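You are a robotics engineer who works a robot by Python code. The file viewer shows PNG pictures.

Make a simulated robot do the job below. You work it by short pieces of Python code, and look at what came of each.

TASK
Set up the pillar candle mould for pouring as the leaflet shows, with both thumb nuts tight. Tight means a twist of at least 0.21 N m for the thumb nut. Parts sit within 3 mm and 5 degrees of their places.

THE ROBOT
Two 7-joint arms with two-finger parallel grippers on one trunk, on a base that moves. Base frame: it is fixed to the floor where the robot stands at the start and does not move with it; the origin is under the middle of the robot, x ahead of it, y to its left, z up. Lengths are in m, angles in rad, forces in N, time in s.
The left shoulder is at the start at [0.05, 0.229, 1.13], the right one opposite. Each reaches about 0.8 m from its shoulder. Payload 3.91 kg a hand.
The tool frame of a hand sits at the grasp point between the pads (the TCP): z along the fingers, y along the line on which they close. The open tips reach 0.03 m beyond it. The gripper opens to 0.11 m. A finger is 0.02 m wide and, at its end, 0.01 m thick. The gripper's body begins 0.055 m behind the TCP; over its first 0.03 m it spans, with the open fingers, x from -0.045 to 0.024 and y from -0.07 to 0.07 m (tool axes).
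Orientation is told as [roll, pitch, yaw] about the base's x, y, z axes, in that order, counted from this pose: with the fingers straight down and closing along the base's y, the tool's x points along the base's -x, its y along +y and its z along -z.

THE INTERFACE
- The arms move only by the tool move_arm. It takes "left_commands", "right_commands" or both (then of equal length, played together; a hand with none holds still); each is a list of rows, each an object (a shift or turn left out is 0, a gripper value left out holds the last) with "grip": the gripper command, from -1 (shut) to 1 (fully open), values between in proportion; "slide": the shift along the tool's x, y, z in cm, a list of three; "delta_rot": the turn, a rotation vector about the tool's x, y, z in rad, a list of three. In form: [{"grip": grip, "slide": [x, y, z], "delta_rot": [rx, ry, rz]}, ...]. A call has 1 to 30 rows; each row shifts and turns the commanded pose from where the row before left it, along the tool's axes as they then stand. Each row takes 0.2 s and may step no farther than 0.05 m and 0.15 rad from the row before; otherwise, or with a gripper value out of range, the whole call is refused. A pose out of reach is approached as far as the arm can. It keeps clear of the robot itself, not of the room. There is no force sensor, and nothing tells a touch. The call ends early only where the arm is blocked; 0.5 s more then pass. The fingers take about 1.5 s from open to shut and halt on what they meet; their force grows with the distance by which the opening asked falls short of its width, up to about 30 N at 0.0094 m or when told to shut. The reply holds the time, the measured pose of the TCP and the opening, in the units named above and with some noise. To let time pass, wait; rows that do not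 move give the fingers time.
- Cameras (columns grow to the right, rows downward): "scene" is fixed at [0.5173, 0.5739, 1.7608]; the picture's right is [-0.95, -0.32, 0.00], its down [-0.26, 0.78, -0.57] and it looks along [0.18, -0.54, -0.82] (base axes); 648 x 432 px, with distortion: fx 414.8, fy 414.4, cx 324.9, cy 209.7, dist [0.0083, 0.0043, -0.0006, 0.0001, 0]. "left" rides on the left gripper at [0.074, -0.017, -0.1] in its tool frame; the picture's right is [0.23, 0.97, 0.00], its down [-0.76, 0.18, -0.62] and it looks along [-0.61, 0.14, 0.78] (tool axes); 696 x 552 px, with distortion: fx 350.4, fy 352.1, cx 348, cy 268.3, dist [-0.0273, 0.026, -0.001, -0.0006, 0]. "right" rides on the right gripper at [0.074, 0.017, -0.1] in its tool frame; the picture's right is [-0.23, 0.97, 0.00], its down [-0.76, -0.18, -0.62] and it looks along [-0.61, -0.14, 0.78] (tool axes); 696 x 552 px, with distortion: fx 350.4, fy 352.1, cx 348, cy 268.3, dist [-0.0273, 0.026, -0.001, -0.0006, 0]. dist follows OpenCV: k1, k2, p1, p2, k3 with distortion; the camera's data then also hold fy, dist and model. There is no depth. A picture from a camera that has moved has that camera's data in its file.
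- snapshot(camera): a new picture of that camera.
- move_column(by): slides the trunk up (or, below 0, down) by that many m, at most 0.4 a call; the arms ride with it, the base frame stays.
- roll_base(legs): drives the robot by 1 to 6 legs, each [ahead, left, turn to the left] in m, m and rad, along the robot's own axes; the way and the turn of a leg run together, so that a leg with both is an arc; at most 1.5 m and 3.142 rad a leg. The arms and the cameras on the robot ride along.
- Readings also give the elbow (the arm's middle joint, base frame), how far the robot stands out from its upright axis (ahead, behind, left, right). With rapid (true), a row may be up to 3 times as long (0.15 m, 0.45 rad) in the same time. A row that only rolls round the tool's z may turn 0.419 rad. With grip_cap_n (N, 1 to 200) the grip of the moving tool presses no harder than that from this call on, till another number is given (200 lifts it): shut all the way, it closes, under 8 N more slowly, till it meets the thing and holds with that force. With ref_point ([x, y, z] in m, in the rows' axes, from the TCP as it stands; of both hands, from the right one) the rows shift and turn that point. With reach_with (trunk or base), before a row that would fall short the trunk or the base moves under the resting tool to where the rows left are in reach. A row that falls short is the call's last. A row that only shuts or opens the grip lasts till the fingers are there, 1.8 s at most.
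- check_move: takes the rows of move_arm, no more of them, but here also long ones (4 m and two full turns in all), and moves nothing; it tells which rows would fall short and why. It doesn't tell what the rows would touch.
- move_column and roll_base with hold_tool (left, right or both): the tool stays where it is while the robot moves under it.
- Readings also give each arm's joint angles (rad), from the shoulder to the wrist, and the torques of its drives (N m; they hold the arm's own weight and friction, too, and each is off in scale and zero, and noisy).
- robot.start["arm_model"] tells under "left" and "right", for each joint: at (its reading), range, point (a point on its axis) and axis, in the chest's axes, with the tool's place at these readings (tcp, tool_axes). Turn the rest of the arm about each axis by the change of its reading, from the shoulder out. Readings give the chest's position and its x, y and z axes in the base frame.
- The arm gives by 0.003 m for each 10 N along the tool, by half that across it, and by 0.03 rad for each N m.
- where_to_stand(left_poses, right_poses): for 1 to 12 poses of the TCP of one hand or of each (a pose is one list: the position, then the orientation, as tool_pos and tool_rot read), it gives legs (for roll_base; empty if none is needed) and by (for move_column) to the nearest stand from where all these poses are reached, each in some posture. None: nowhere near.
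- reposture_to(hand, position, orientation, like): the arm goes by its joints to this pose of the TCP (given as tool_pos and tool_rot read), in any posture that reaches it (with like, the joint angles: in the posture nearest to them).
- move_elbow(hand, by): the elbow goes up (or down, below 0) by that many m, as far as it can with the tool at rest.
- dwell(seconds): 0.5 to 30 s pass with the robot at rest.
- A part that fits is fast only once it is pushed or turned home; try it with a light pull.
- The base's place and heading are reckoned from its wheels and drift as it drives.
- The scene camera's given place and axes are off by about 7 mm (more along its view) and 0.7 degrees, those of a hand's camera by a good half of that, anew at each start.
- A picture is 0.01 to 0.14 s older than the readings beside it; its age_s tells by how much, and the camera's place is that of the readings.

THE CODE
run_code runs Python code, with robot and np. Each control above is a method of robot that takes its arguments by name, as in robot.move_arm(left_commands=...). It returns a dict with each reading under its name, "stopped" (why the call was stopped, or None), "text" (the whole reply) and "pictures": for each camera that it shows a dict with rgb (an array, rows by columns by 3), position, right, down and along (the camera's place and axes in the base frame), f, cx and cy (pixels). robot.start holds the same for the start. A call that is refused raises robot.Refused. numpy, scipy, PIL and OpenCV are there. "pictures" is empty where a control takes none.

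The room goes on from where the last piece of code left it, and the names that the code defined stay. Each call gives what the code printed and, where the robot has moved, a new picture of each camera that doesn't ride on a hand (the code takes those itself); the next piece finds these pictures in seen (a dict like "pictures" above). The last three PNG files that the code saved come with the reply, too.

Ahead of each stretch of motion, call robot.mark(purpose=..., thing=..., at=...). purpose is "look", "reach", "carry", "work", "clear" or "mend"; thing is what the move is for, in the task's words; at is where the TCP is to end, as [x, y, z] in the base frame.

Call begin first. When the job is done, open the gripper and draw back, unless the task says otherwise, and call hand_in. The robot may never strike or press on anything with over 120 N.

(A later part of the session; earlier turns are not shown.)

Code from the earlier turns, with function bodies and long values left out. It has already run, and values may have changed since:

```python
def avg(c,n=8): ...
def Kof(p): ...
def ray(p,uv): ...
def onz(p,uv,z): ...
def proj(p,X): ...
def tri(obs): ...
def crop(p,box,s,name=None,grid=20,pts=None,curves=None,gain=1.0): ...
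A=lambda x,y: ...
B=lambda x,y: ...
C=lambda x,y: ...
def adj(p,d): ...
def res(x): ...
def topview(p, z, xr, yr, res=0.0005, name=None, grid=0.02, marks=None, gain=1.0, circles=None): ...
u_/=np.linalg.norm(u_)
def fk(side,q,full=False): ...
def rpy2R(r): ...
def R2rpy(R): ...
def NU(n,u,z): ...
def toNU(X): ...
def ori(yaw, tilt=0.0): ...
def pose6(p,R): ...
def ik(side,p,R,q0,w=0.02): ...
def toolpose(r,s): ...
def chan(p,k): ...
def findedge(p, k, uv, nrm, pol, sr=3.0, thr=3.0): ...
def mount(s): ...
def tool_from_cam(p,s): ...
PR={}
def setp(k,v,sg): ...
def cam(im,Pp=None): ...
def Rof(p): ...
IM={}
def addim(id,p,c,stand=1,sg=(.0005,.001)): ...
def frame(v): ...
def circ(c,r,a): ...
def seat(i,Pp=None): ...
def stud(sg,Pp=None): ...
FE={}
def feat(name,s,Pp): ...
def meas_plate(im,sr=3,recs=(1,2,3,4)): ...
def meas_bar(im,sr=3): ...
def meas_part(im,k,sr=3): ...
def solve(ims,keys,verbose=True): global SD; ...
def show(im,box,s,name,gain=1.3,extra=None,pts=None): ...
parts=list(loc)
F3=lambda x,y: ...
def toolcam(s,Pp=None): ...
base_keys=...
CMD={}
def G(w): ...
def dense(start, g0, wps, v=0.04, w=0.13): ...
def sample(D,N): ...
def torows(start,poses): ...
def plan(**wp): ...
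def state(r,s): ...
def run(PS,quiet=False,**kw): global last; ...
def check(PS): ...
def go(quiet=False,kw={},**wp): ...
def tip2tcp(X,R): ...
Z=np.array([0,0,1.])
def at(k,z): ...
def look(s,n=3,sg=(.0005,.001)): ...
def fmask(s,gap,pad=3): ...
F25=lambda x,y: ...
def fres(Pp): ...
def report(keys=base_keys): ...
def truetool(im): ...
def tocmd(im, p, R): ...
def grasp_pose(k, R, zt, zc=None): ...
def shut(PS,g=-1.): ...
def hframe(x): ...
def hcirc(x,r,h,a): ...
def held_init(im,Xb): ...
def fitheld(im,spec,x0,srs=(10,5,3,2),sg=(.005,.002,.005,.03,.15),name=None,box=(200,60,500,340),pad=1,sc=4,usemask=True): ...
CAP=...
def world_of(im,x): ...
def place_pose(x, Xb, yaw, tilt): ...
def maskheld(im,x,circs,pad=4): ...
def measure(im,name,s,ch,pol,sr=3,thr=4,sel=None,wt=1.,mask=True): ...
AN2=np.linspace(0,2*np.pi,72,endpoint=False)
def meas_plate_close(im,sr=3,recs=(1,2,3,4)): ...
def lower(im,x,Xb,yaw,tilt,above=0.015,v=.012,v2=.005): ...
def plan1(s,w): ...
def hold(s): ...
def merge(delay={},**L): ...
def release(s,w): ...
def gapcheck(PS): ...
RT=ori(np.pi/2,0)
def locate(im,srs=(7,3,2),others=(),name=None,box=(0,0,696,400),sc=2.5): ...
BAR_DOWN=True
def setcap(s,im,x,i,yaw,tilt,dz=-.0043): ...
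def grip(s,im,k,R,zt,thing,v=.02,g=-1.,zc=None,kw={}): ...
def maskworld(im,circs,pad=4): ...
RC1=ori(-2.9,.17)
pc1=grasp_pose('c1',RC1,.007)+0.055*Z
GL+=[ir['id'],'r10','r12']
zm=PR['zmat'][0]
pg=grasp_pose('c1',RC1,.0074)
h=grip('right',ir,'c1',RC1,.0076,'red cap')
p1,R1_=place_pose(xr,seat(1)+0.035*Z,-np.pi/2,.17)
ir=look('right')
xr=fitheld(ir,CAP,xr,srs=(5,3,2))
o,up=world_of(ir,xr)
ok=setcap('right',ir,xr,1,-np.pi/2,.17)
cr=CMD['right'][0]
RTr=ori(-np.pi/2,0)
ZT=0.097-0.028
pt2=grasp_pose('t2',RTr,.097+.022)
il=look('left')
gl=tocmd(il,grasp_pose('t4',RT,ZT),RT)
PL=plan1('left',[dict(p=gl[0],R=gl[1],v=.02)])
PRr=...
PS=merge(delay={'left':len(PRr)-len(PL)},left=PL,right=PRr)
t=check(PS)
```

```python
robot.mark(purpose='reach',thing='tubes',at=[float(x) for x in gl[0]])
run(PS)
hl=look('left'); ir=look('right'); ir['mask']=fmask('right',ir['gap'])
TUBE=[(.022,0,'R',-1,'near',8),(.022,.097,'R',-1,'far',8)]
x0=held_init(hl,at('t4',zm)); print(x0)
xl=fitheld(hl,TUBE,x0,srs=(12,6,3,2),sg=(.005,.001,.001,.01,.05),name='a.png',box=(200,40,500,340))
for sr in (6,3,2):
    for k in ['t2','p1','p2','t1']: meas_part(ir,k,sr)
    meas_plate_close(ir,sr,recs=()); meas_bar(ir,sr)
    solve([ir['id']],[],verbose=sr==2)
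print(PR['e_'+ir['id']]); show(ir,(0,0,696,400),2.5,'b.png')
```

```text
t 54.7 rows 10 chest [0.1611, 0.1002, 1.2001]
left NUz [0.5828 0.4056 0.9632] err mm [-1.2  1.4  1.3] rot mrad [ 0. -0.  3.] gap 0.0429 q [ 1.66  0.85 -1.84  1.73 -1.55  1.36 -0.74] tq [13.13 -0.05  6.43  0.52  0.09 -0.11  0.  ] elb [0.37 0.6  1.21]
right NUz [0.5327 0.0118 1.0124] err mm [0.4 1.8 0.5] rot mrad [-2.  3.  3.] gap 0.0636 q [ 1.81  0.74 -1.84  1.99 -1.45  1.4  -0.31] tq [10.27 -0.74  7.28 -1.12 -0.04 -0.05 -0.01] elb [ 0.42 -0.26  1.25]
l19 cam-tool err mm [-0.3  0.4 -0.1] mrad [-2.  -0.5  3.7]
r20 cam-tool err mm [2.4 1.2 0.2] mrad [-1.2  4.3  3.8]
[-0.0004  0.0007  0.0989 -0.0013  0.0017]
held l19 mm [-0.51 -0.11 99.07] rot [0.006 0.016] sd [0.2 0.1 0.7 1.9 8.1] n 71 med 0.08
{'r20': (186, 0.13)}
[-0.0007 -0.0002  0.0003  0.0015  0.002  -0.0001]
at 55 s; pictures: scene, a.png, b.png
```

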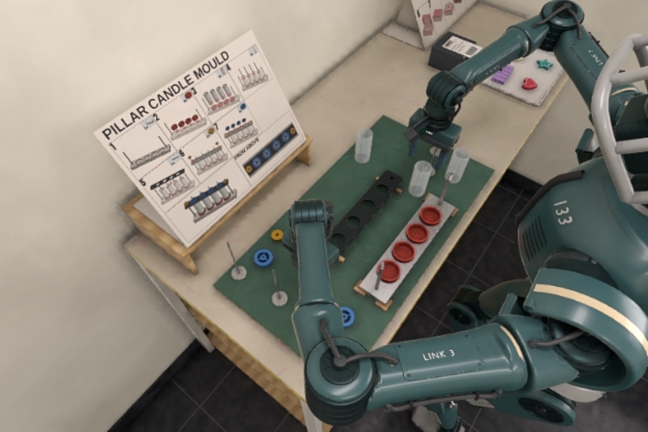

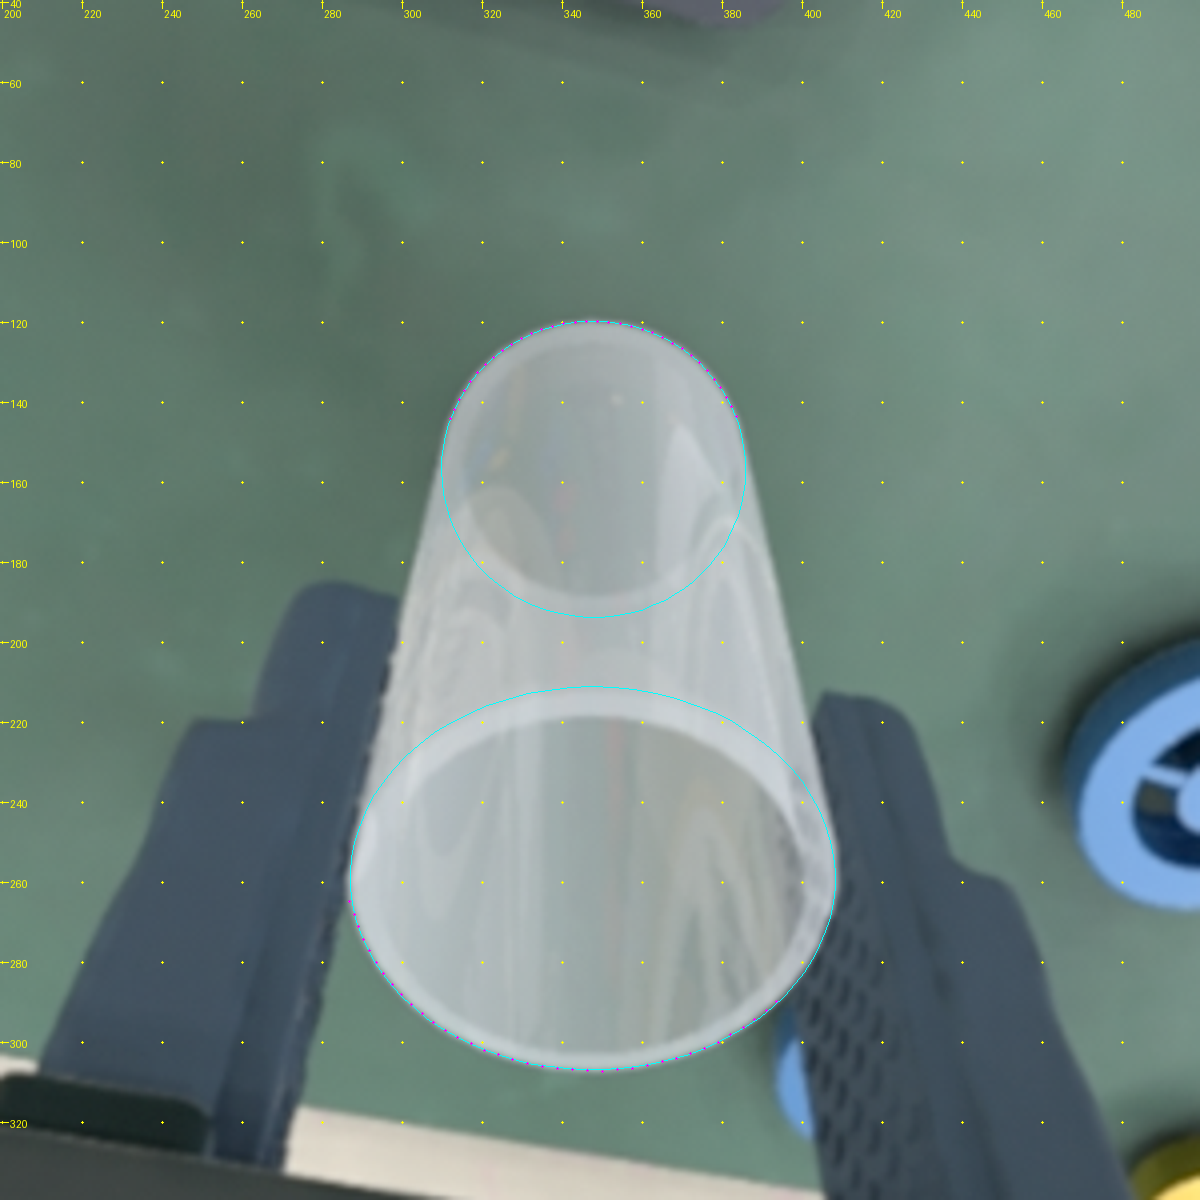

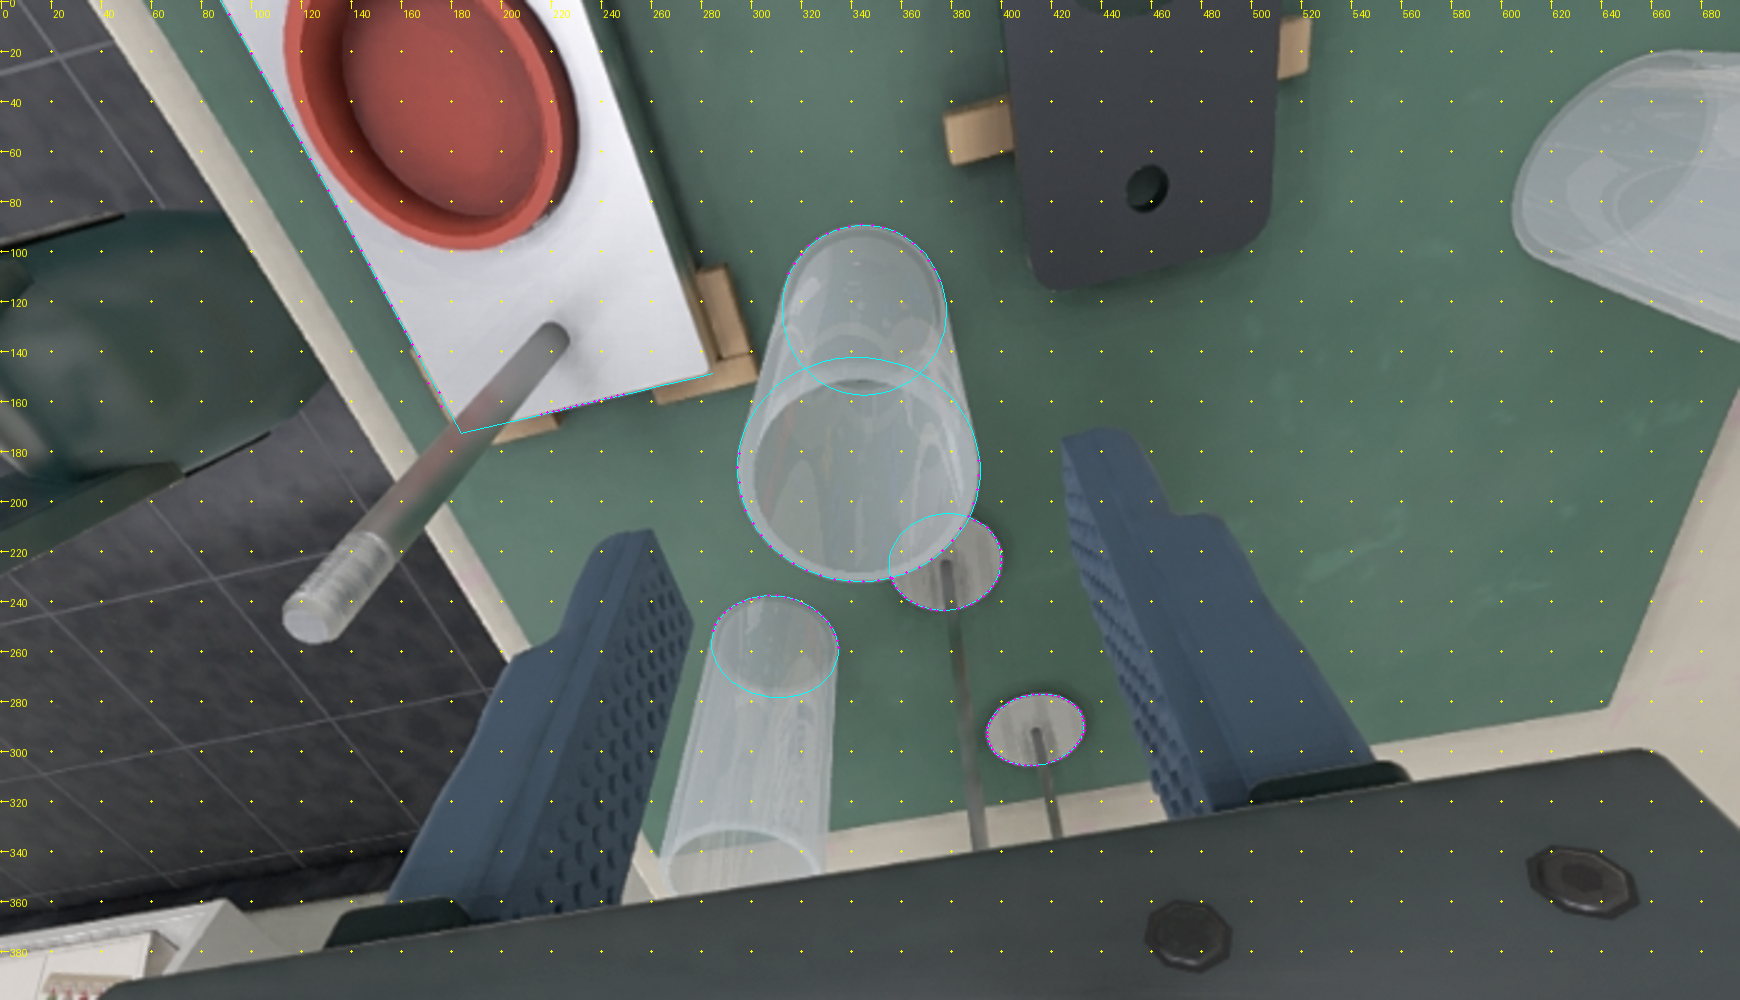

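```python
setp('scd',[0.011,0.0238,0.0228,-0.001],[.002,.001,.002,.003])
for i in range(1,5):
    setp(f'sc{i}',[0,0],.0005)
    FE[f'sc{i}:top']=(lambda s,Pp,i=i: circ(seat(i,Pp)+np.r_[Pp[f'sc{i}'],Pp['scd'][0]],Pp['cap'][0],s))
    FE[f'sc{i}:in']=(lambda s,Pp,i=i: circ(seat(i,Pp)+np.r_[Pp[f'sc{i}'],Pp['scd'][0]],Pp['scd'][1],s))
    FE[f'sc{i}:fl']=(lambda s,Pp,i=i: circ(seat(i,Pp)+np.r_[Pp[f'sc{i}'],Pp['scd'][3]],Pp['scd'][2],s))
def meas_sc(im,i,sr=3,floor=False):
    measure(im,f'sc{i}:top',AN2,'red',-1,sr,10,sel='far')
    measure(im,f'sc{i}:in',AN2,'R',+1,sr,3)
    if floor: measure(im,f'sc{i}:fl',AN2,'R',-1,sr,2,sel='far')
use={'r12':[4],'r13':[4,2],'r16':[2],'r17':[2],'r20':[1]}
for id in ['r12','r16']:
    im=IM[id]; im['mask']=fmask('right',im['gap']); maskheld(im,[.001,0,.037,0,.15],[(.027,0),(.027,.016)],6)
SCK=['scd']+[f'sc{i}' for i in range(1,5)]
for sr in (5,3,2):
    for id,l in use.items():
        for i in l: meas_sc(IM[id],i,sr,floor=True)
    solve(list(use),SCK)
report(SCK)
show(IM['r13'],(330,0,580,170),6,'a.png'); show(IM['r20'],(90,0,290,130),7,'b.png')
```

```text
{'r12': (213, 0.09), 'r13': (194, 0.11), 'r16': (192, 0.1), 'r17': (170, 0.11), 'r20': (293, 0.1)}
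{'r12': (211, 0.09), 'r13': (188, 0.09), 'r16': (194, 0.11), 'r17': (169, 0.11), 'r20': (292, 0.1)}
{'r12': (213, 0.08), 'r13': (186, 0.08), 'r16': (194, 0.11), 'r17': (170, 0.11), 'r20': (294, 0.1)}
scd [ 0.0126  0.0239  0.0224 -0.0013] [0.0001 0.     0.0001 0.0002]
sc1 [0.0004 0.0001] [0.0001 0.0001]
sc2 [0.0003 0.0005] [0.0001 0.0001]
sc3 [-0.  0.] [0.0005 0.0005]
sc4 [ 0.0003 -0.0003] [0.0001 0.0001]
at 55 s; pictures: a.png, b.png
```

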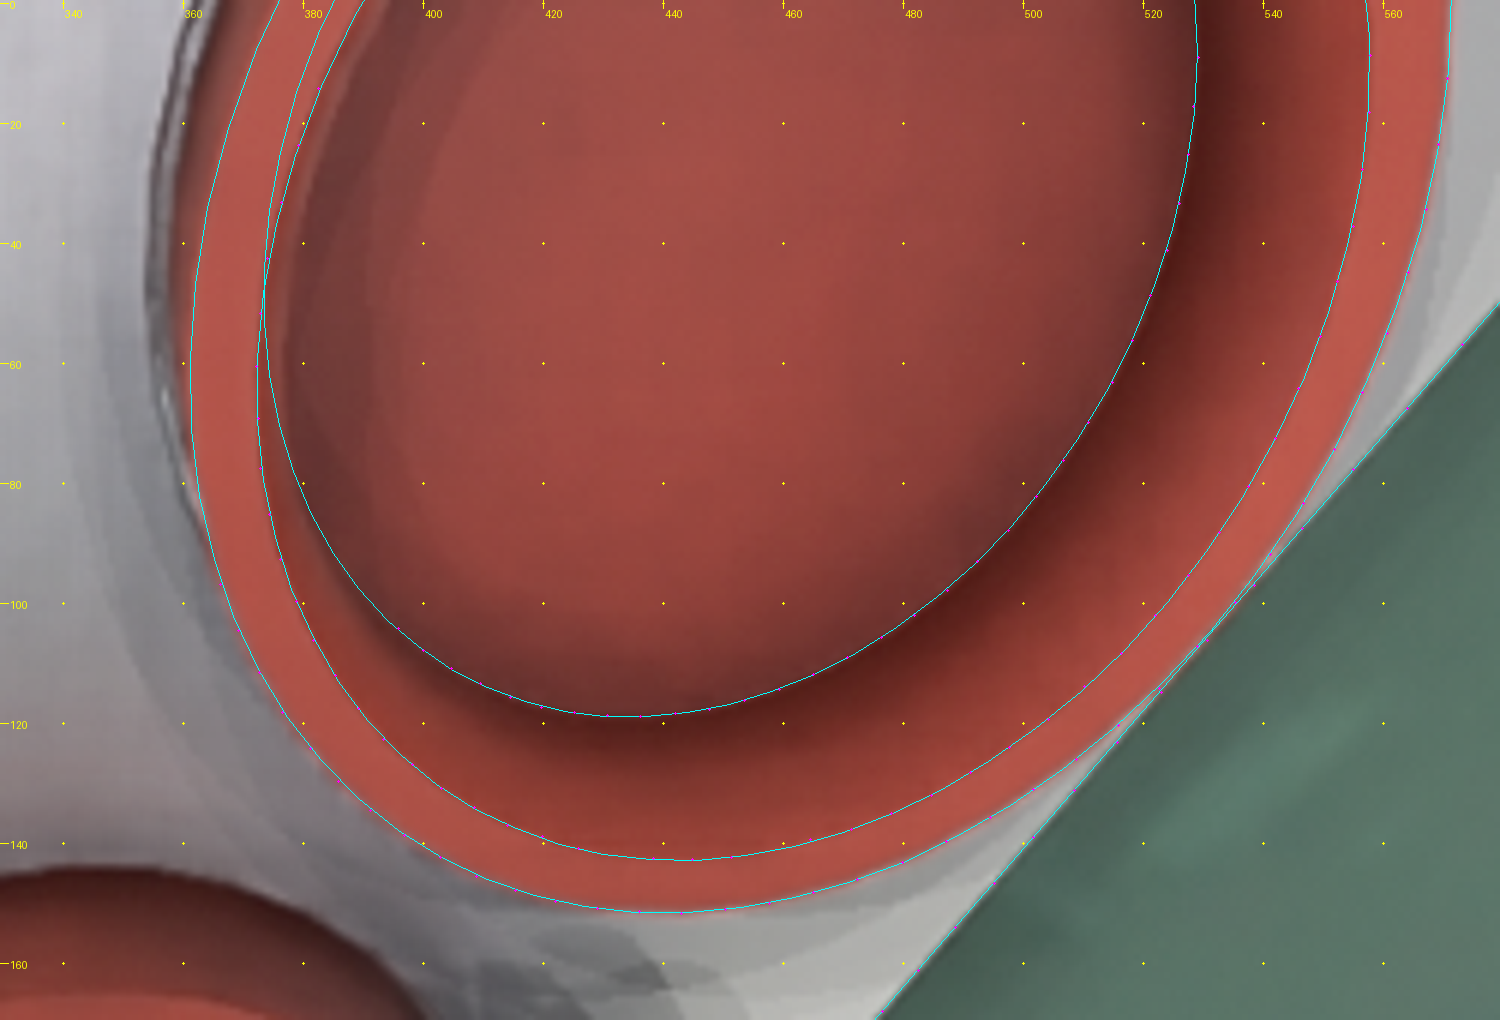

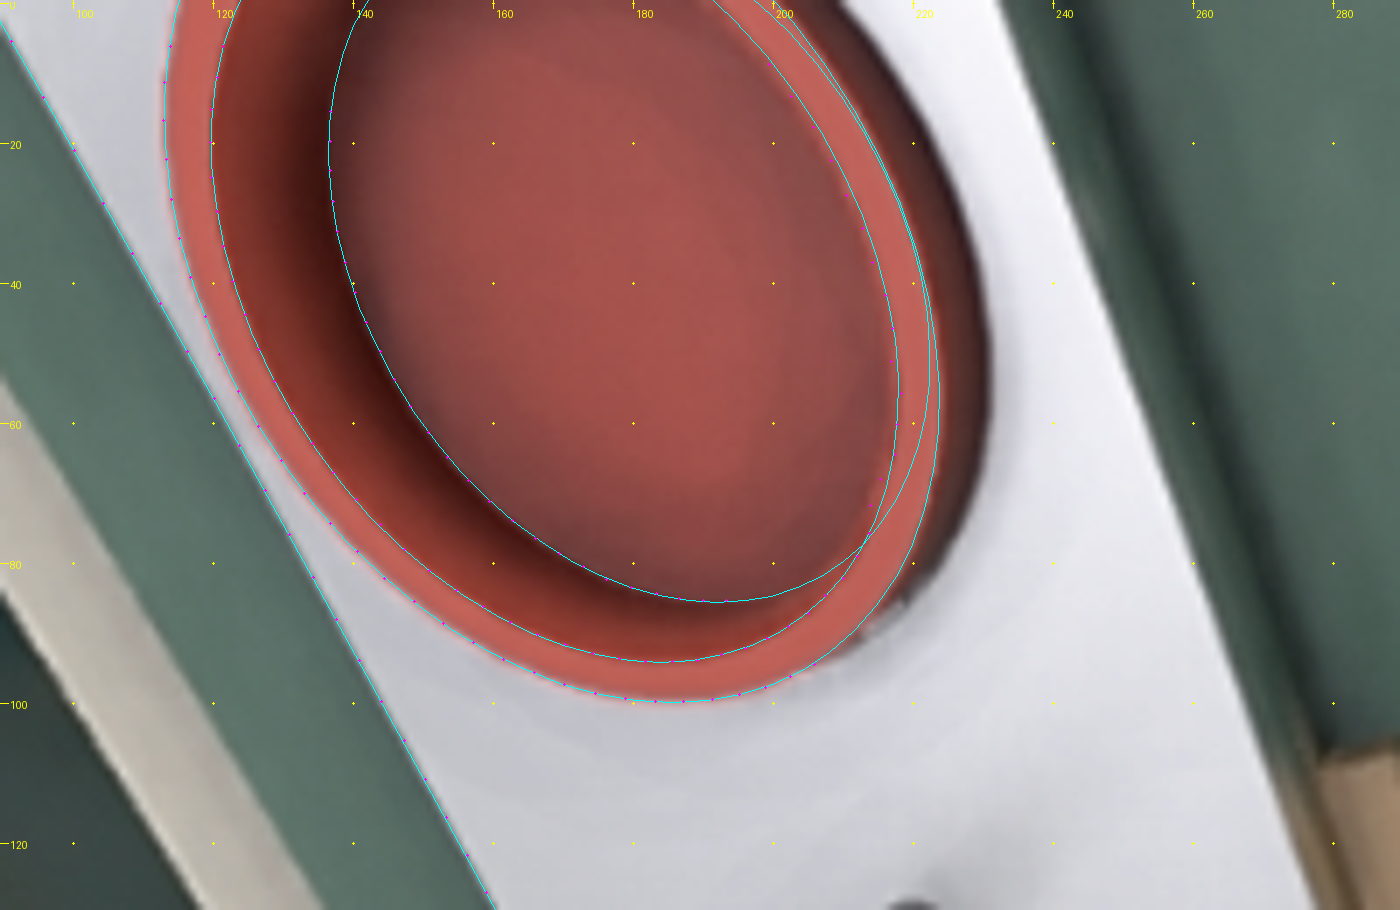

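```python
TUBE=[(.0221,0,'R',-1,'near',8),(.0221,.097,'R',-1,'far',8)]
xl=fitheld(hl,TUBE,x0,srs=(12,6,3,2),sg=(.005,.001,.0007,.01,.02))
def capc(i): return seat(i)+np.r_[PR[f'sc{i}'],PR['scd'][3]]
p4,R4=place_pose(xl,seat(4)+0.03*Z,np.pi/2,0); cl=CMD['left'][0]
PL=plan1('left',[dict(p=cl+0.06*Z,b=.03),dict(p=NU(0.545,0.28,p4[2]+.012),R=R4,b=.05),dict(p=p4+.008*Z,b=.008),dict(p=p4,v=.02)])
gr=tocmd(ir,grasp_pose('t2',RTr,ZT),RTr)
PRr=plan1('right',[dict(p=gr[0],R=gr[1],v=.02)])
PS=merge(delay={'right':len(PL)-len(PRr)},left=PL,right=PRr)
PS['right'].append(PS['right'][-1][:2]+(-1.,)); PS['left'].append(PS['left'][-1])
gapcheck(PS); t=check(PS); print([toNU(x[0]).round(3) for x in PS['left']]); assert 'every row' in t
robot.mark(purpose='carry',thing='tube',at=[float(x) for x in p4]); run(PS)
hr=look('right'); x0r=held_init(hr,at('t2',zm)); xr=fitheld(hr,TUBE,x0r,srs=(12,6,3,2),sg=(.005,.001,.0007,.01,.02))
il=look('left'); maskheld(il,xl,[(.0221,0),(.0221,.097)],2)
FULL=set()
def locate2(im,srs=(6,3,2),caps=(1,2,3,4),others=(),name=None,box=(0,0,696,400),sc=2.5,extra=None,free=()):
    for i in FULL: maskworld(im,[(capc(i),.0221),(capc(i)+.097*Z,.0221)],2)
    for sr in srs:
        for i in caps:
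            if i not in FULL: meas_sc(im,i,sr)
        m0=im['mask'].copy()
        for i in range(1,5): maskworld(im,[(seat(i),.027),(seat(i)+.0126*Z,.027)],2)
        meas_plate_close(im,sr,recs=())
        if BAR_DOWN: meas_bar(im,sr)
        for k in others: meas_part(im,k,sr)
        im['mask']=m0
        solve([im['id']],list(free),verbose=sr==srs[-1])
    print('e',(PR['e_'+im['id']]*1e3).round(1))
    if name: show(im,box,sc,name,extra=extra,gain=1.1)
def heldcurves(im,x,circs):
    Pt,Rt=truetool(im); return [Pt+hcirc(x,r,h,np.linspace(0,2*np.pi,60))@Rt.T for r,h in circs]
locate2(il,free=['sc3'])
show(il,(150,0,550,340),4,'a.png',extra=heldcurves(il,xl,[(.0221,0),(.0221,.097)]),gain=1)
o,up=world_of(il,xl); print(toNU(o-capc(4)),toNU(up))
```

```text
held l19 mm [-0.63 -0.09 98.96] rot [0.006 0.012] sd [0.1 0.1 0.6 1.7 6.3] n 70 med 0.09
hand gap min 0.095 at 5 of 10
10 rows: every row is in reach
[array([0.584, 0.404, 0.972]), array([0.584, 0.404, 1.   ]), array([0.576, 0.377, 1.022]), array([0.564, 0.341, 1.022]), array([0.55 , 0.305, 1.022]), array([0.52 , 0.282, 1.021]), array([0.483, 0.277, 1.019]), array([0.457, 0.275, 1.015]), array([0.456, 0.275, 1.01 ]), array([0.456, 0.275, 1.01 ])]
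t 57.9 rows 10 chest [0.1611, 0.1002, 1.2002]
left NUz [0.4548 0.2759 1.0109] err mm [-1.6  0.5  0.8] rot mrad [-1.  2. -1.] gap 0.0429 q [ 1.77  0.67 -1.78  2.19 -1.49  1.42 -0.12] tq [11.54  0.2   5.83  0.14  0.12 -0.12  0.  ] elb [0.4  0.57 1.25]
right NUz [0.5311 0.0092 0.9615] err mm [0.4 0.2 0.2] rot mrad [ 3.  4. -2.] gap 0.0432 q [ 1.71  0.74 -1.89  2.   -1.58  1.31 -0.28] tq [10.22 -0.74  7.18 -0.45 -0.02 -0.06  0.01] elb [ 0.43 -0.27  1.22]
r21 cam-tool err mm [ 1.   0.2 -0.5] mrad [ 2.3  3.4 -3.3]
held r21 mm [-0.16  0.41 98.06] rot [-0.004 -0.002] sd [0.1 0.1 0.6 2.3 6.6] n 65 med 0.07
l22 cam-tool err mm [-0.8  0.1  1.2] mrad [-1.8  2.9 -0.2]
{'l22': (197, 0.72)}
e [0. 0. 0. 0. 0. 0.]
[-0.0015  0.0001  0.0325] [0.0029 0.0018 1.    ]
at 58 s; pictures: scene, a.png
```

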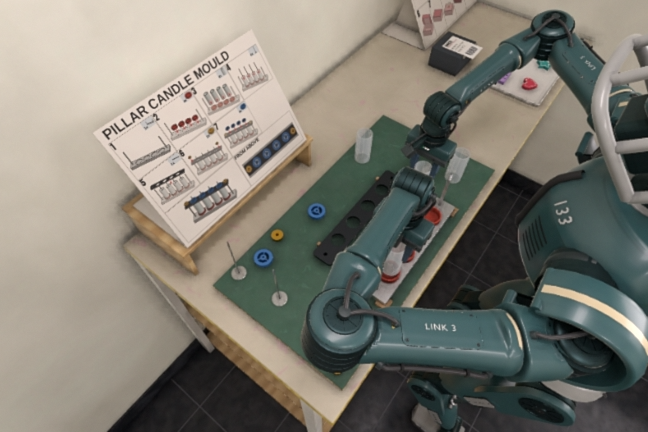

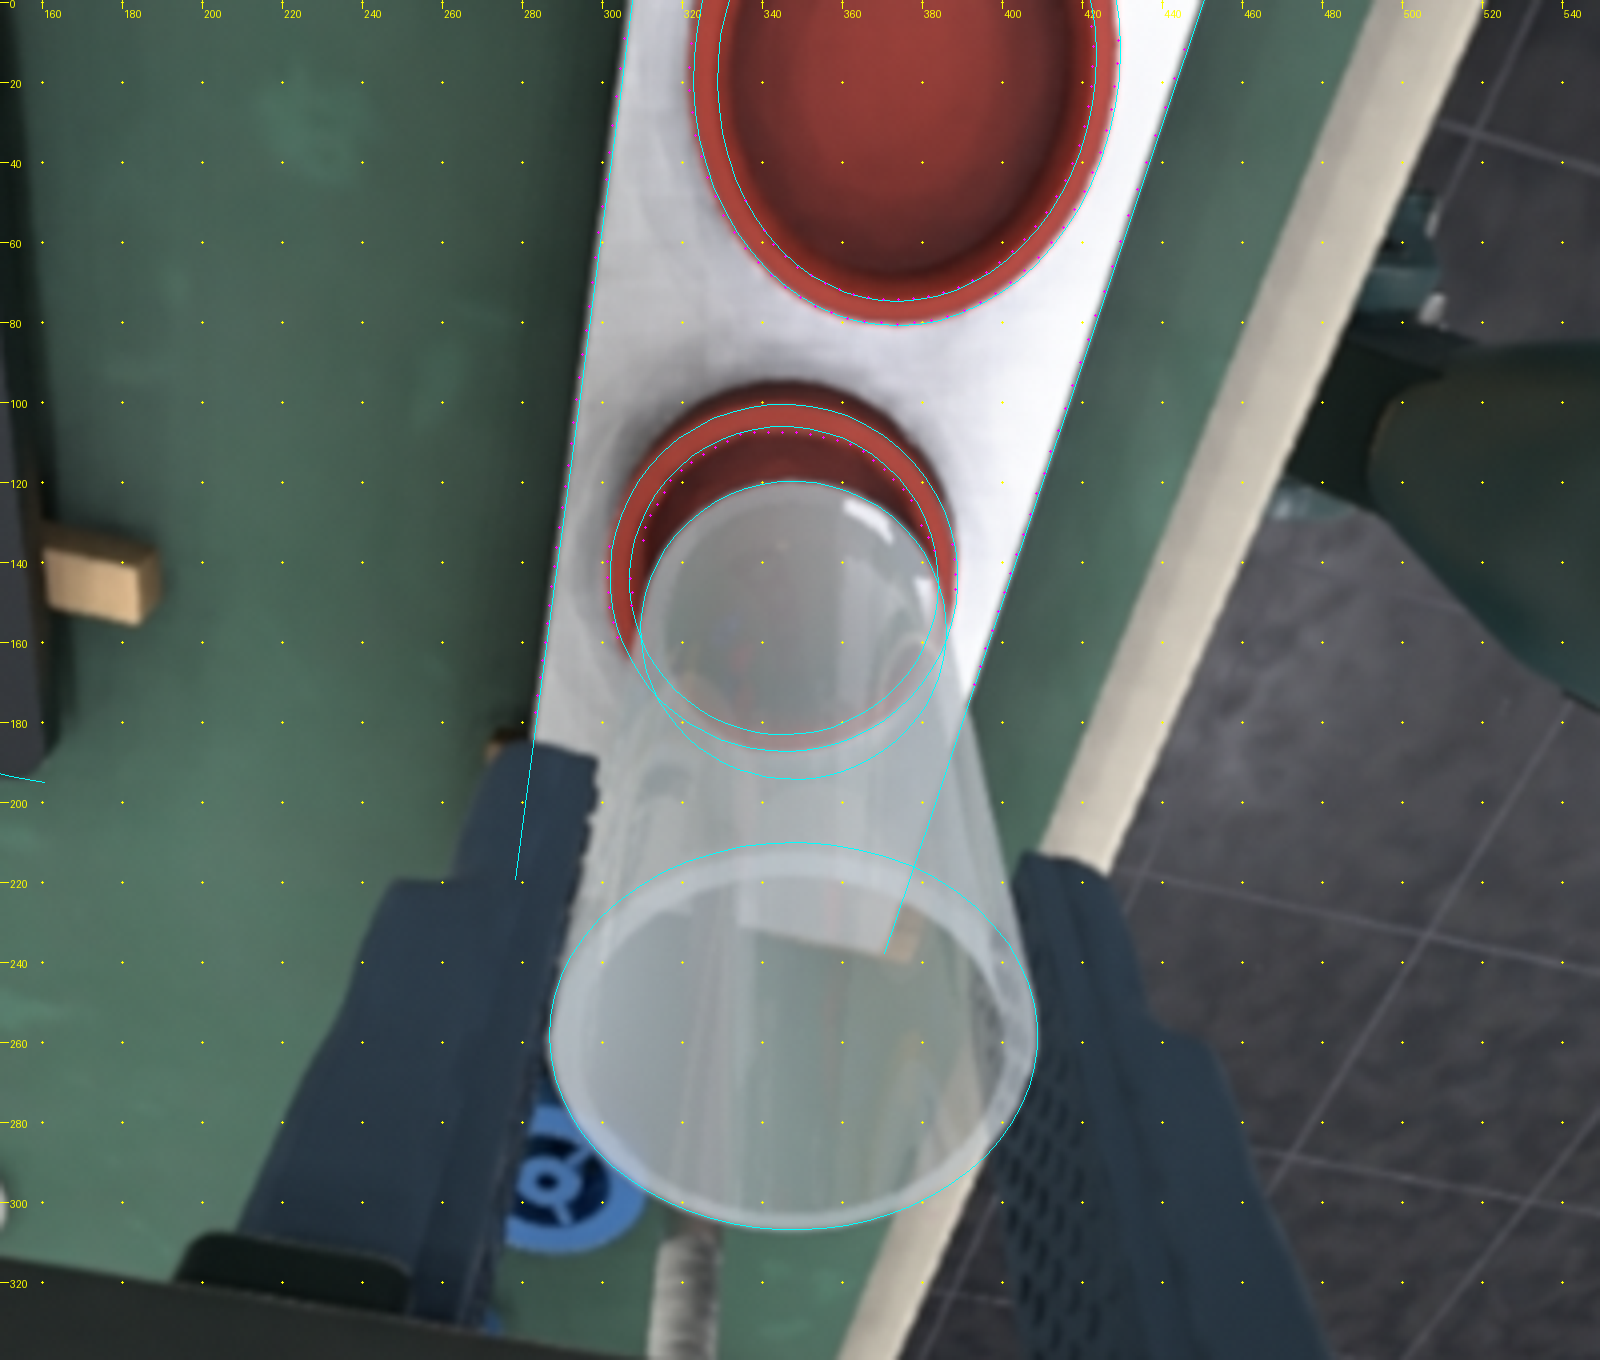

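```python
from scipy.optimize import least_squares as _ls
def least_squares(f,x0,jac=None,**kw):
    x0=np.array(x0,float)
    if 'bounds' in kw: return _ls(f,x0,**kw)
    sc=np.ones(len(x0))*kw.pop('x_scale',1.)
    s=_ls(lambda d:f(x0+d*sc),np.zeros(len(x0)),jac=(lambda d:jac(x0+d*sc)*sc) if jac else '2-point',**kw)
    s.x=x0+s.x*sc; s.jac=s.jac/sc; return s
for i in range(1,5): FE[f'sc{i}:top2']=FE[f'sc{i}:top']
def meas_sc(im,i,sr=3,floor=False):
    measure(im,f'sc{i}:top',AN2,'red',-1,sr,10,sel='far')
    measure(im,f'sc{i}:top2',AN2,'red',-1,min(sr,3),5,sel='near')
    measure(im,f'sc{i}:in',AN2,'R',+1,sr,3,sel='far')
locate2(il,free=['sc3'],srs=(3,2,2))
show(il,(250,0,450,200),6,'a.png',extra=heldcurves(il,xl,[(.0221,0),(.0221,.097)]),gain=1)
o,up=world_of(il,xl); print(toNU(o-capc(4)),toNU(up),PR['sc3'])
```

```text
{'l22': (198, 0.08)}
{'l22': (197, 0.08)}
e [-0.1  0.4 -0.6 -0.2  1.4 -1.3]
[-0.0018  0.0004  0.0318] [0.0042 0.0024 1.    ] [0.0001 0.0001]
at 58 s; pictures: a.png
```

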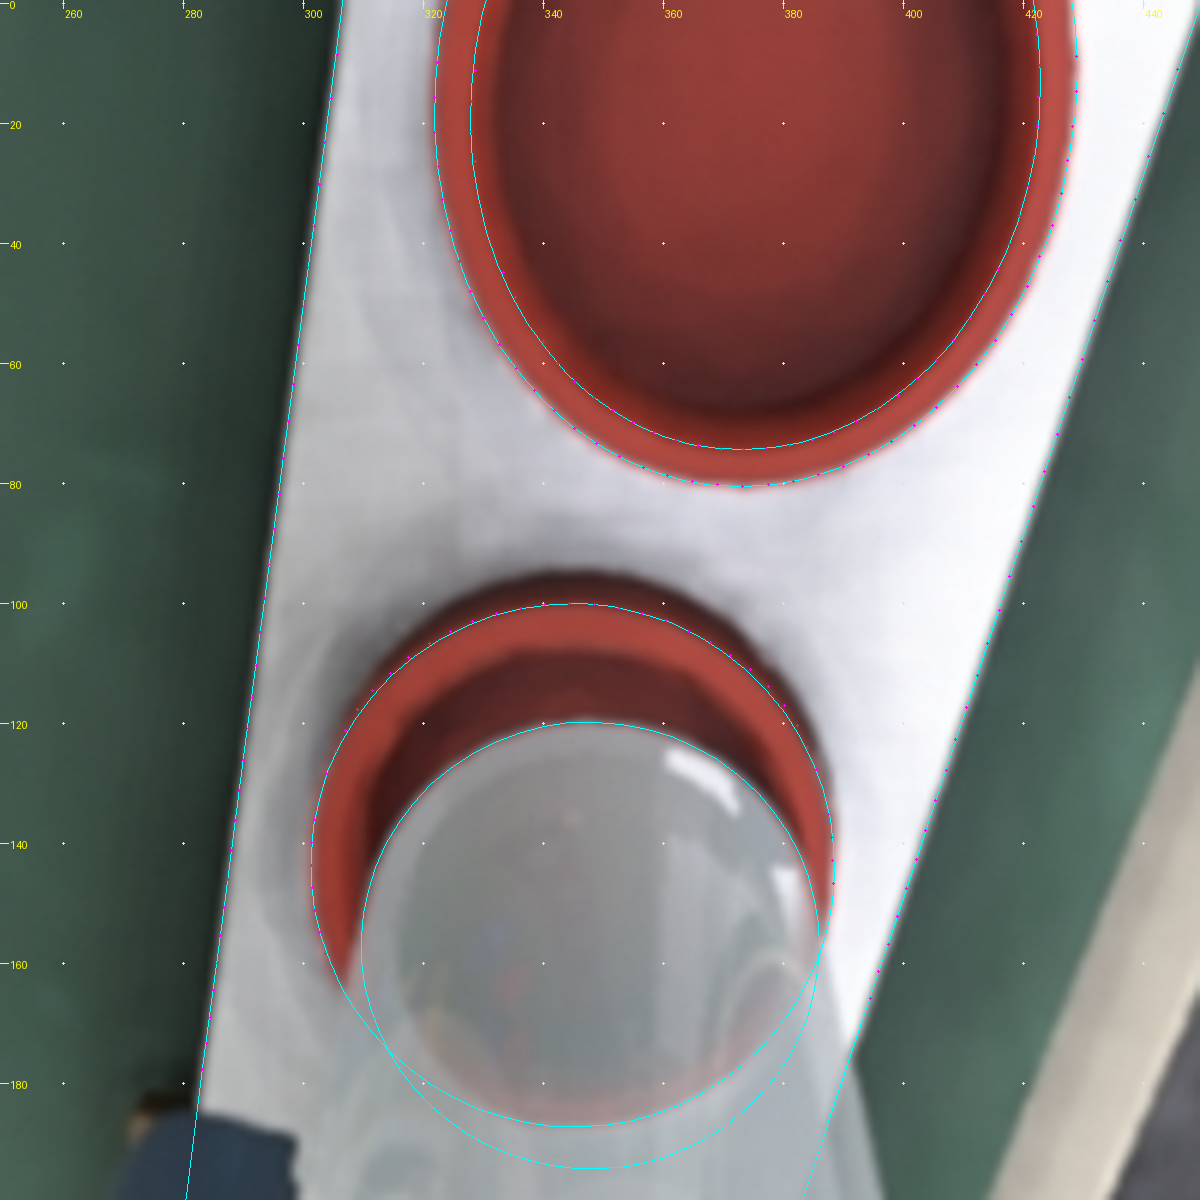

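```python
def settube(s,im,x,i,yaw,press=.0012):
    w=lower(im,x,capc(i)-press*Z,yaw,0,above=.02,v=.008,v2=.005)
    robot.mark(purpose='carry',thing='tube',at=[float(v) for v in w[-1]['p']])
    go(**{s:w})
    i2=look(s); x2=fitheld(i2,TUBE[1:]+[(.0221,0,'B',-1,'near',8)],x,srs=(4,2),sg=(.002,.001,.002,.01,.02)); maskheld(i2,x2,[(.0221,0),(.0221,.097)],2)
    locate2(i2,srs=(5,3,2))
    show(i2,(200,20,500,340),3.5,'a.png',extra=heldcurves(i2,x2,[(.0221,0),(.0221,.097)]),gain=1)
    o,up=world_of(i2,x2); d=toNU(o-capc(i)); print('tube vs cap floor',(d*1e3).round(1),toNU(up))
    o1,_=world_of(i2,x); print(' (by the first grip)',(toNU(o1-capc(i))*1e3).round(1))
    return i2,x2,d
i2,x2,d=settube('left',il,xl,4,np.pi/2)
```

```text
t 59.7 rows 8 chest [0.1608, 0.1003, 1.2003]
left NUz [0.4573 0.2751 0.9801] err mm [-0.6  0.4  3. ] rot mrad [ 1. -0. -4.] gap 0.0429 q [ 1.71  0.66 -1.83  2.18 -1.58  1.38 -0.1 ] tq [ 8.81 -0.78  3.89  0.12 -0.14 -0.53 -0.03] elb [0.41 0.56 1.23]
l23 cam-tool err mm [-0.9  0.4  3.6] mrad [ 0.8 -0.5 -2.6]
held l23 mm [-3.44  0.53 99.86] rot [-0.002 -0.013] sd [0.2 0.2 0.9 2.5 9.1] n 71 med 0.17
{'l23': (206, 0.11)}
e [ 0.  -0.1 -0.5 -0.6  1.3 -0.7]
tube vs cap floor [-0.1  2.8  0.4] [ 0.0041 -0.0263  0.9996]
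 (by the first grip) [0.5 0.  1.3]
at 60 s; pictures: scene, a.png
```

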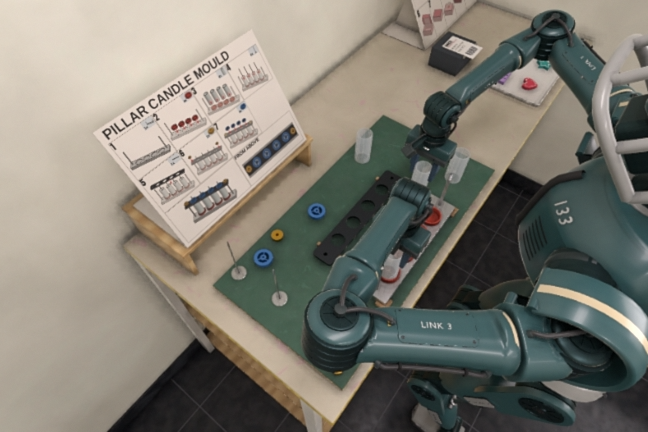

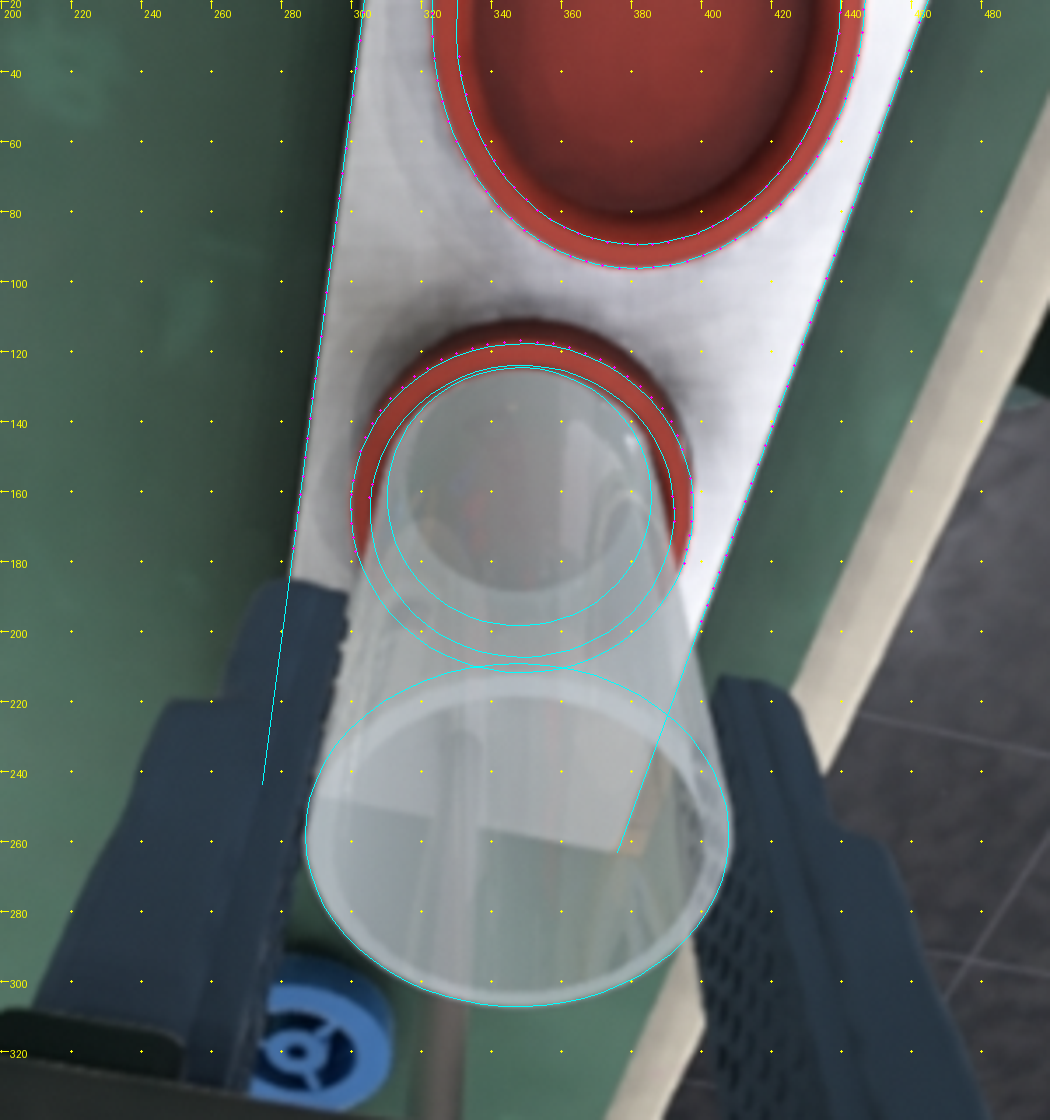

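```python
def tube_state(s,x,i,name=None):
    i2=look(s); x2=fitheld(i2,TUBE[1:],x,srs=(4,2),sg=(.001,.001,.002,.003,.003)); maskheld(i2,x2,[(.0221,0),(.0221,.097)],2)
    locate2(i2,srs=(5,3,2))
    if name: show(i2,(200,20,500,340),3.5,name,extra=heldcurves(i2,x2,[(.0221,0),(.0221,.097)]),gain=1)
    o,up=world_of(i2,x2); d=toNU(o-seat(i)); o1,_=world_of(i2,x); print('tube foot vs seat',(d*1e3).round(1),'first grip',(toNU(o1-seat(i))*1e3).round(1),toNU(up))
    return d
cl=CMD['left'][0]
robot.mark(purpose='work',thing='tube',at=[float(x) for x in cl-.003*Z])
go(left=[dict(p=cl-.003*Z,v=.002)])
d=tube_state('left',xl,4,'a.png')
```

```text
t 60.6 rows 4 chest [0.1602, 0.1006, 1.2]
left NUz [0.4576 0.2755 0.9799] err mm [-0.3  0.7  5.8] rot mrad [-4. -0. -4.] gap 0.0429 q [ 1.7   0.66 -1.83  2.18 -1.58  1.38 -0.11] tq [ 8.14  0.29  2.59  0.35 -0.27 -0.19  0.  ] elb [0.41 0.56 1.23]
l24 cam-tool err mm [-1.4  1.   6.7] mrad [-1.2 -0.4 -2.5]
held l24 mm [-1.26 -0.07 99.55] rot [0.006 0.012] sd [0.7 0.3 0.7 2.9 3. ] n 37 med 0.13
{'l24': (191, 0.12)}
e [ 0.6 -0.7 -0.8 -1.2  1.1 -0.9]
tube foot vs seat [ 1.2  0.4 -0.8] first grip [ 1.2 -0.2 -0.2] [-0.0039  0.0004  1.    ]
at 61 s; pictures: scene, a.png
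```

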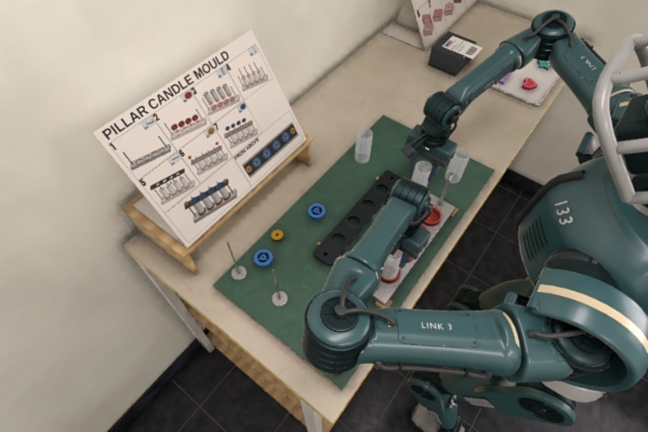

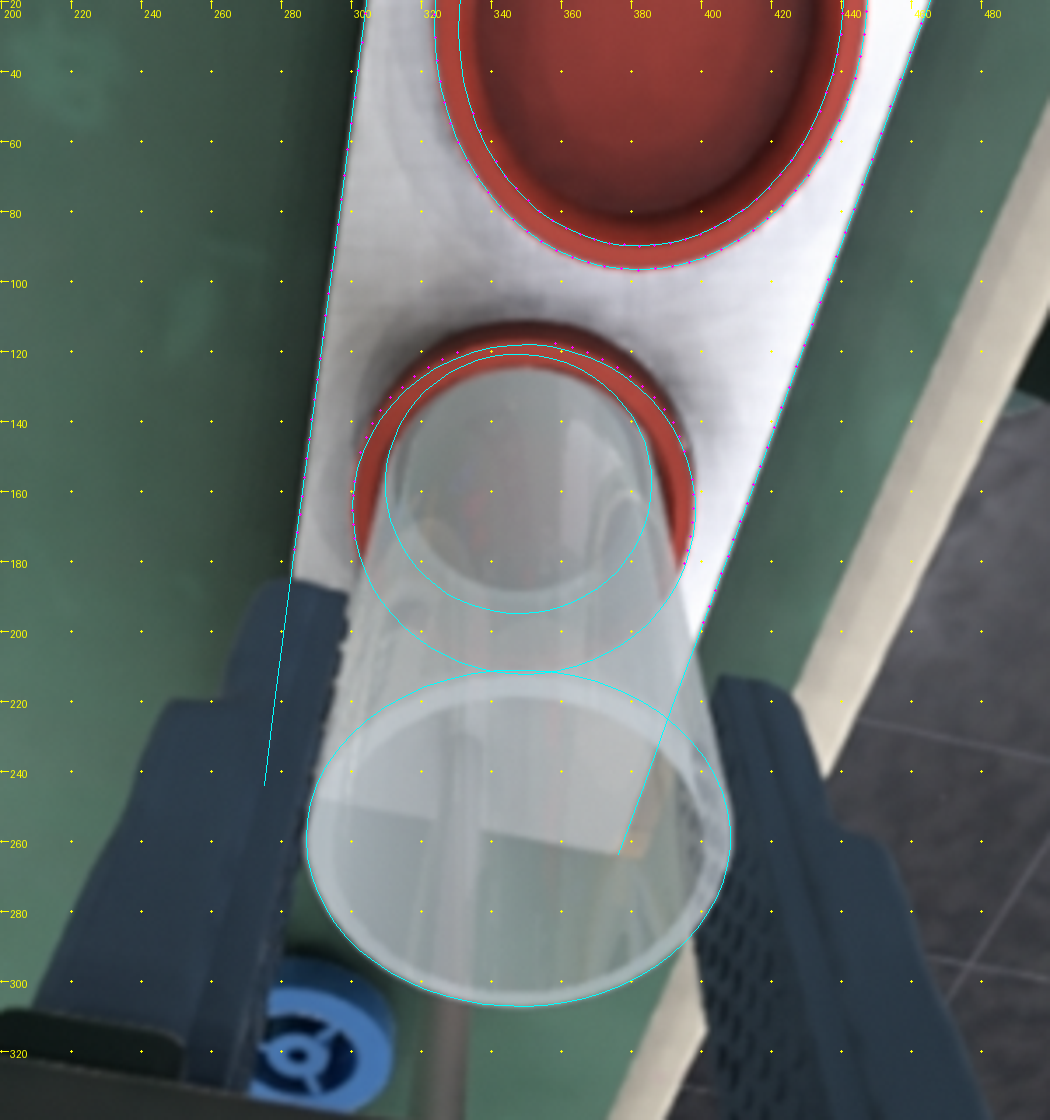

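```python
def capc(i): return seat(i)+np.r_[PR[f'sc{i}'],0]
cl=CMD['left'][0]+.0053*Z
robot.mark(purpose='clear',thing='tube',at=[float(x) for x in cl+.06*Z])
PL=plan1('left',[dict(p=cl,v=.004)]); PL.append(PL[-1][:2]+(G(.058),)); run({'left':PL},quiet=True)
FULL.add(4)
pp3=grasp_pose('p3',RT,.144+.022)
PL=plan1('left',[dict(p=cl+.10*Z,b=.03),dict(p=pp3+.02*Z,R=RT,g=G(.03),b=.02),dict(p=pp3,v=.02)])
p1,R1_=place_pose(xr,seat(1)+0.03*Z,-np.pi/2,0); cr=CMD['right'][0]
PRr=plan1('right',[dict(p=cr+0.045*Z,b=.02),dict(p=NU(0.528,0.079,p1[2]+.01),R=R1_,b=.035),dict(p=p1+.008*Z,b=.008),dict(p=p1,v=.02)])
PS=merge(delay={'right':3},left=PL,right=PRr)
gapcheck(PS); t=check(PS); print([toNU(x[0]).round(3) for x in PS['left']]); print([toNU(x[0]).round(3) for x in PS['right']]); assert 'every row' in t
robot.mark(purpose='carry',thing='tube',at=[float(x) for x in p1]); run(PS)
def tubecheck(s,x,i):
    im=look(s); maskheld(im,x,[(.0221,0),(.0221,.097)],2)
    locate2(im,srs=(5,3,2))
    x2=fitheld(im,[(.0221,0,'B',-1,'near',8)]+TUBE[1:],x,srs=(3,2),sg=(.002,.001,.0005,.01,.02))
    show(im,(200,20,500,340),3.5,'b.png',extra=heldcurves(im,x,[(.0221,0),(.0221,.097)]),gain=1)
    o,up=world_of(im,x); print(toNU(o-capc(i)),toNU(up),'x',x*1e3); return im,x2
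ir,x2=tubecheck('right',xr,1)
```

```text
hand gap min 0.098 at 0 of 12
12 rows: every row is in reach
[array([0.458, 0.275, 0.989]), array([0.458, 0.275, 1.017]), array([0.458, 0.275, 1.055]), array([0.474, 0.294, 1.079]), array([0.498, 0.324, 1.079]), array([0.522, 0.353, 1.079]), array([0.546, 0.382, 1.079]), array([0.57 , 0.412, 1.079]), array([0.594, 0.441, 1.079]), array([0.618, 0.47 , 1.078]), array([0.623, 0.477, 1.064]), array([0.623, 0.477, 1.059])]
[array([0.531, 0.009, 0.961]), array([0.531, 0.009, 0.961]), array([0.531, 0.009, 0.961]), array([0.531, 0.009, 0.97 ]), array([0.531, 0.011, 0.997]), array([0.529, 0.042, 1.012]), array([0.515, 0.074, 1.018]), array([0.48 , 0.079, 1.018]), array([0.456, 0.079, 1.014]), array([0.456, 0.079, 1.009]), array([0.456, 0.079, 1.009]), array([0.456, 0.079, 1.009])]
t 64.7 rows 12 chest [0.1606, 0.1003, 1.1998]
left NUz [0.6218 0.4775 1.0587] err mm [-1.   0.9 -0.2] rot mrad [-4.  2. -4.] gap 0.0305 q [ 1.79  0.9  -1.74  1.49 -1.43  1.59 -1.03] tq [13.51 -0.56  6.29  0.24  0.01 -0.23  0.05] elb [0.35 0.61 1.24]
right NUz [0.456  0.0794 1.0094] err mm [0.4 0.5 0.2] rot mrad [-2. -2.  3.] gap 0.0432 q [ 1.8   0.56 -1.8   2.18 -1.47  1.37  0.06] tq [10.    0.37  6.84 -1.21 -0.06 -0.04  0.  ] elb [ 0.45 -0.21  1.26]
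r25 cam-tool err mm [ 0.3  0.4 -0.5] mrad [-2.6 -2.2  2.5]
{'r25': (184, 0.14)}
e [-0.5  0.5  0.4  1.2  1.   0.5]
held r25 mm [-0.1   0.4  98.09] rot [-0.008 -0.001] sd [0.1 0.1 0.5 1.7 4.9] n 63 med 0.08
[-0.0006  0.0004  0.0298] [-0.0009  0.0018  1.    ] x [-0.1568  0.4108 98.0602 -3.872  -2.1517]
at 65 s; pictures: scene, b.png
```

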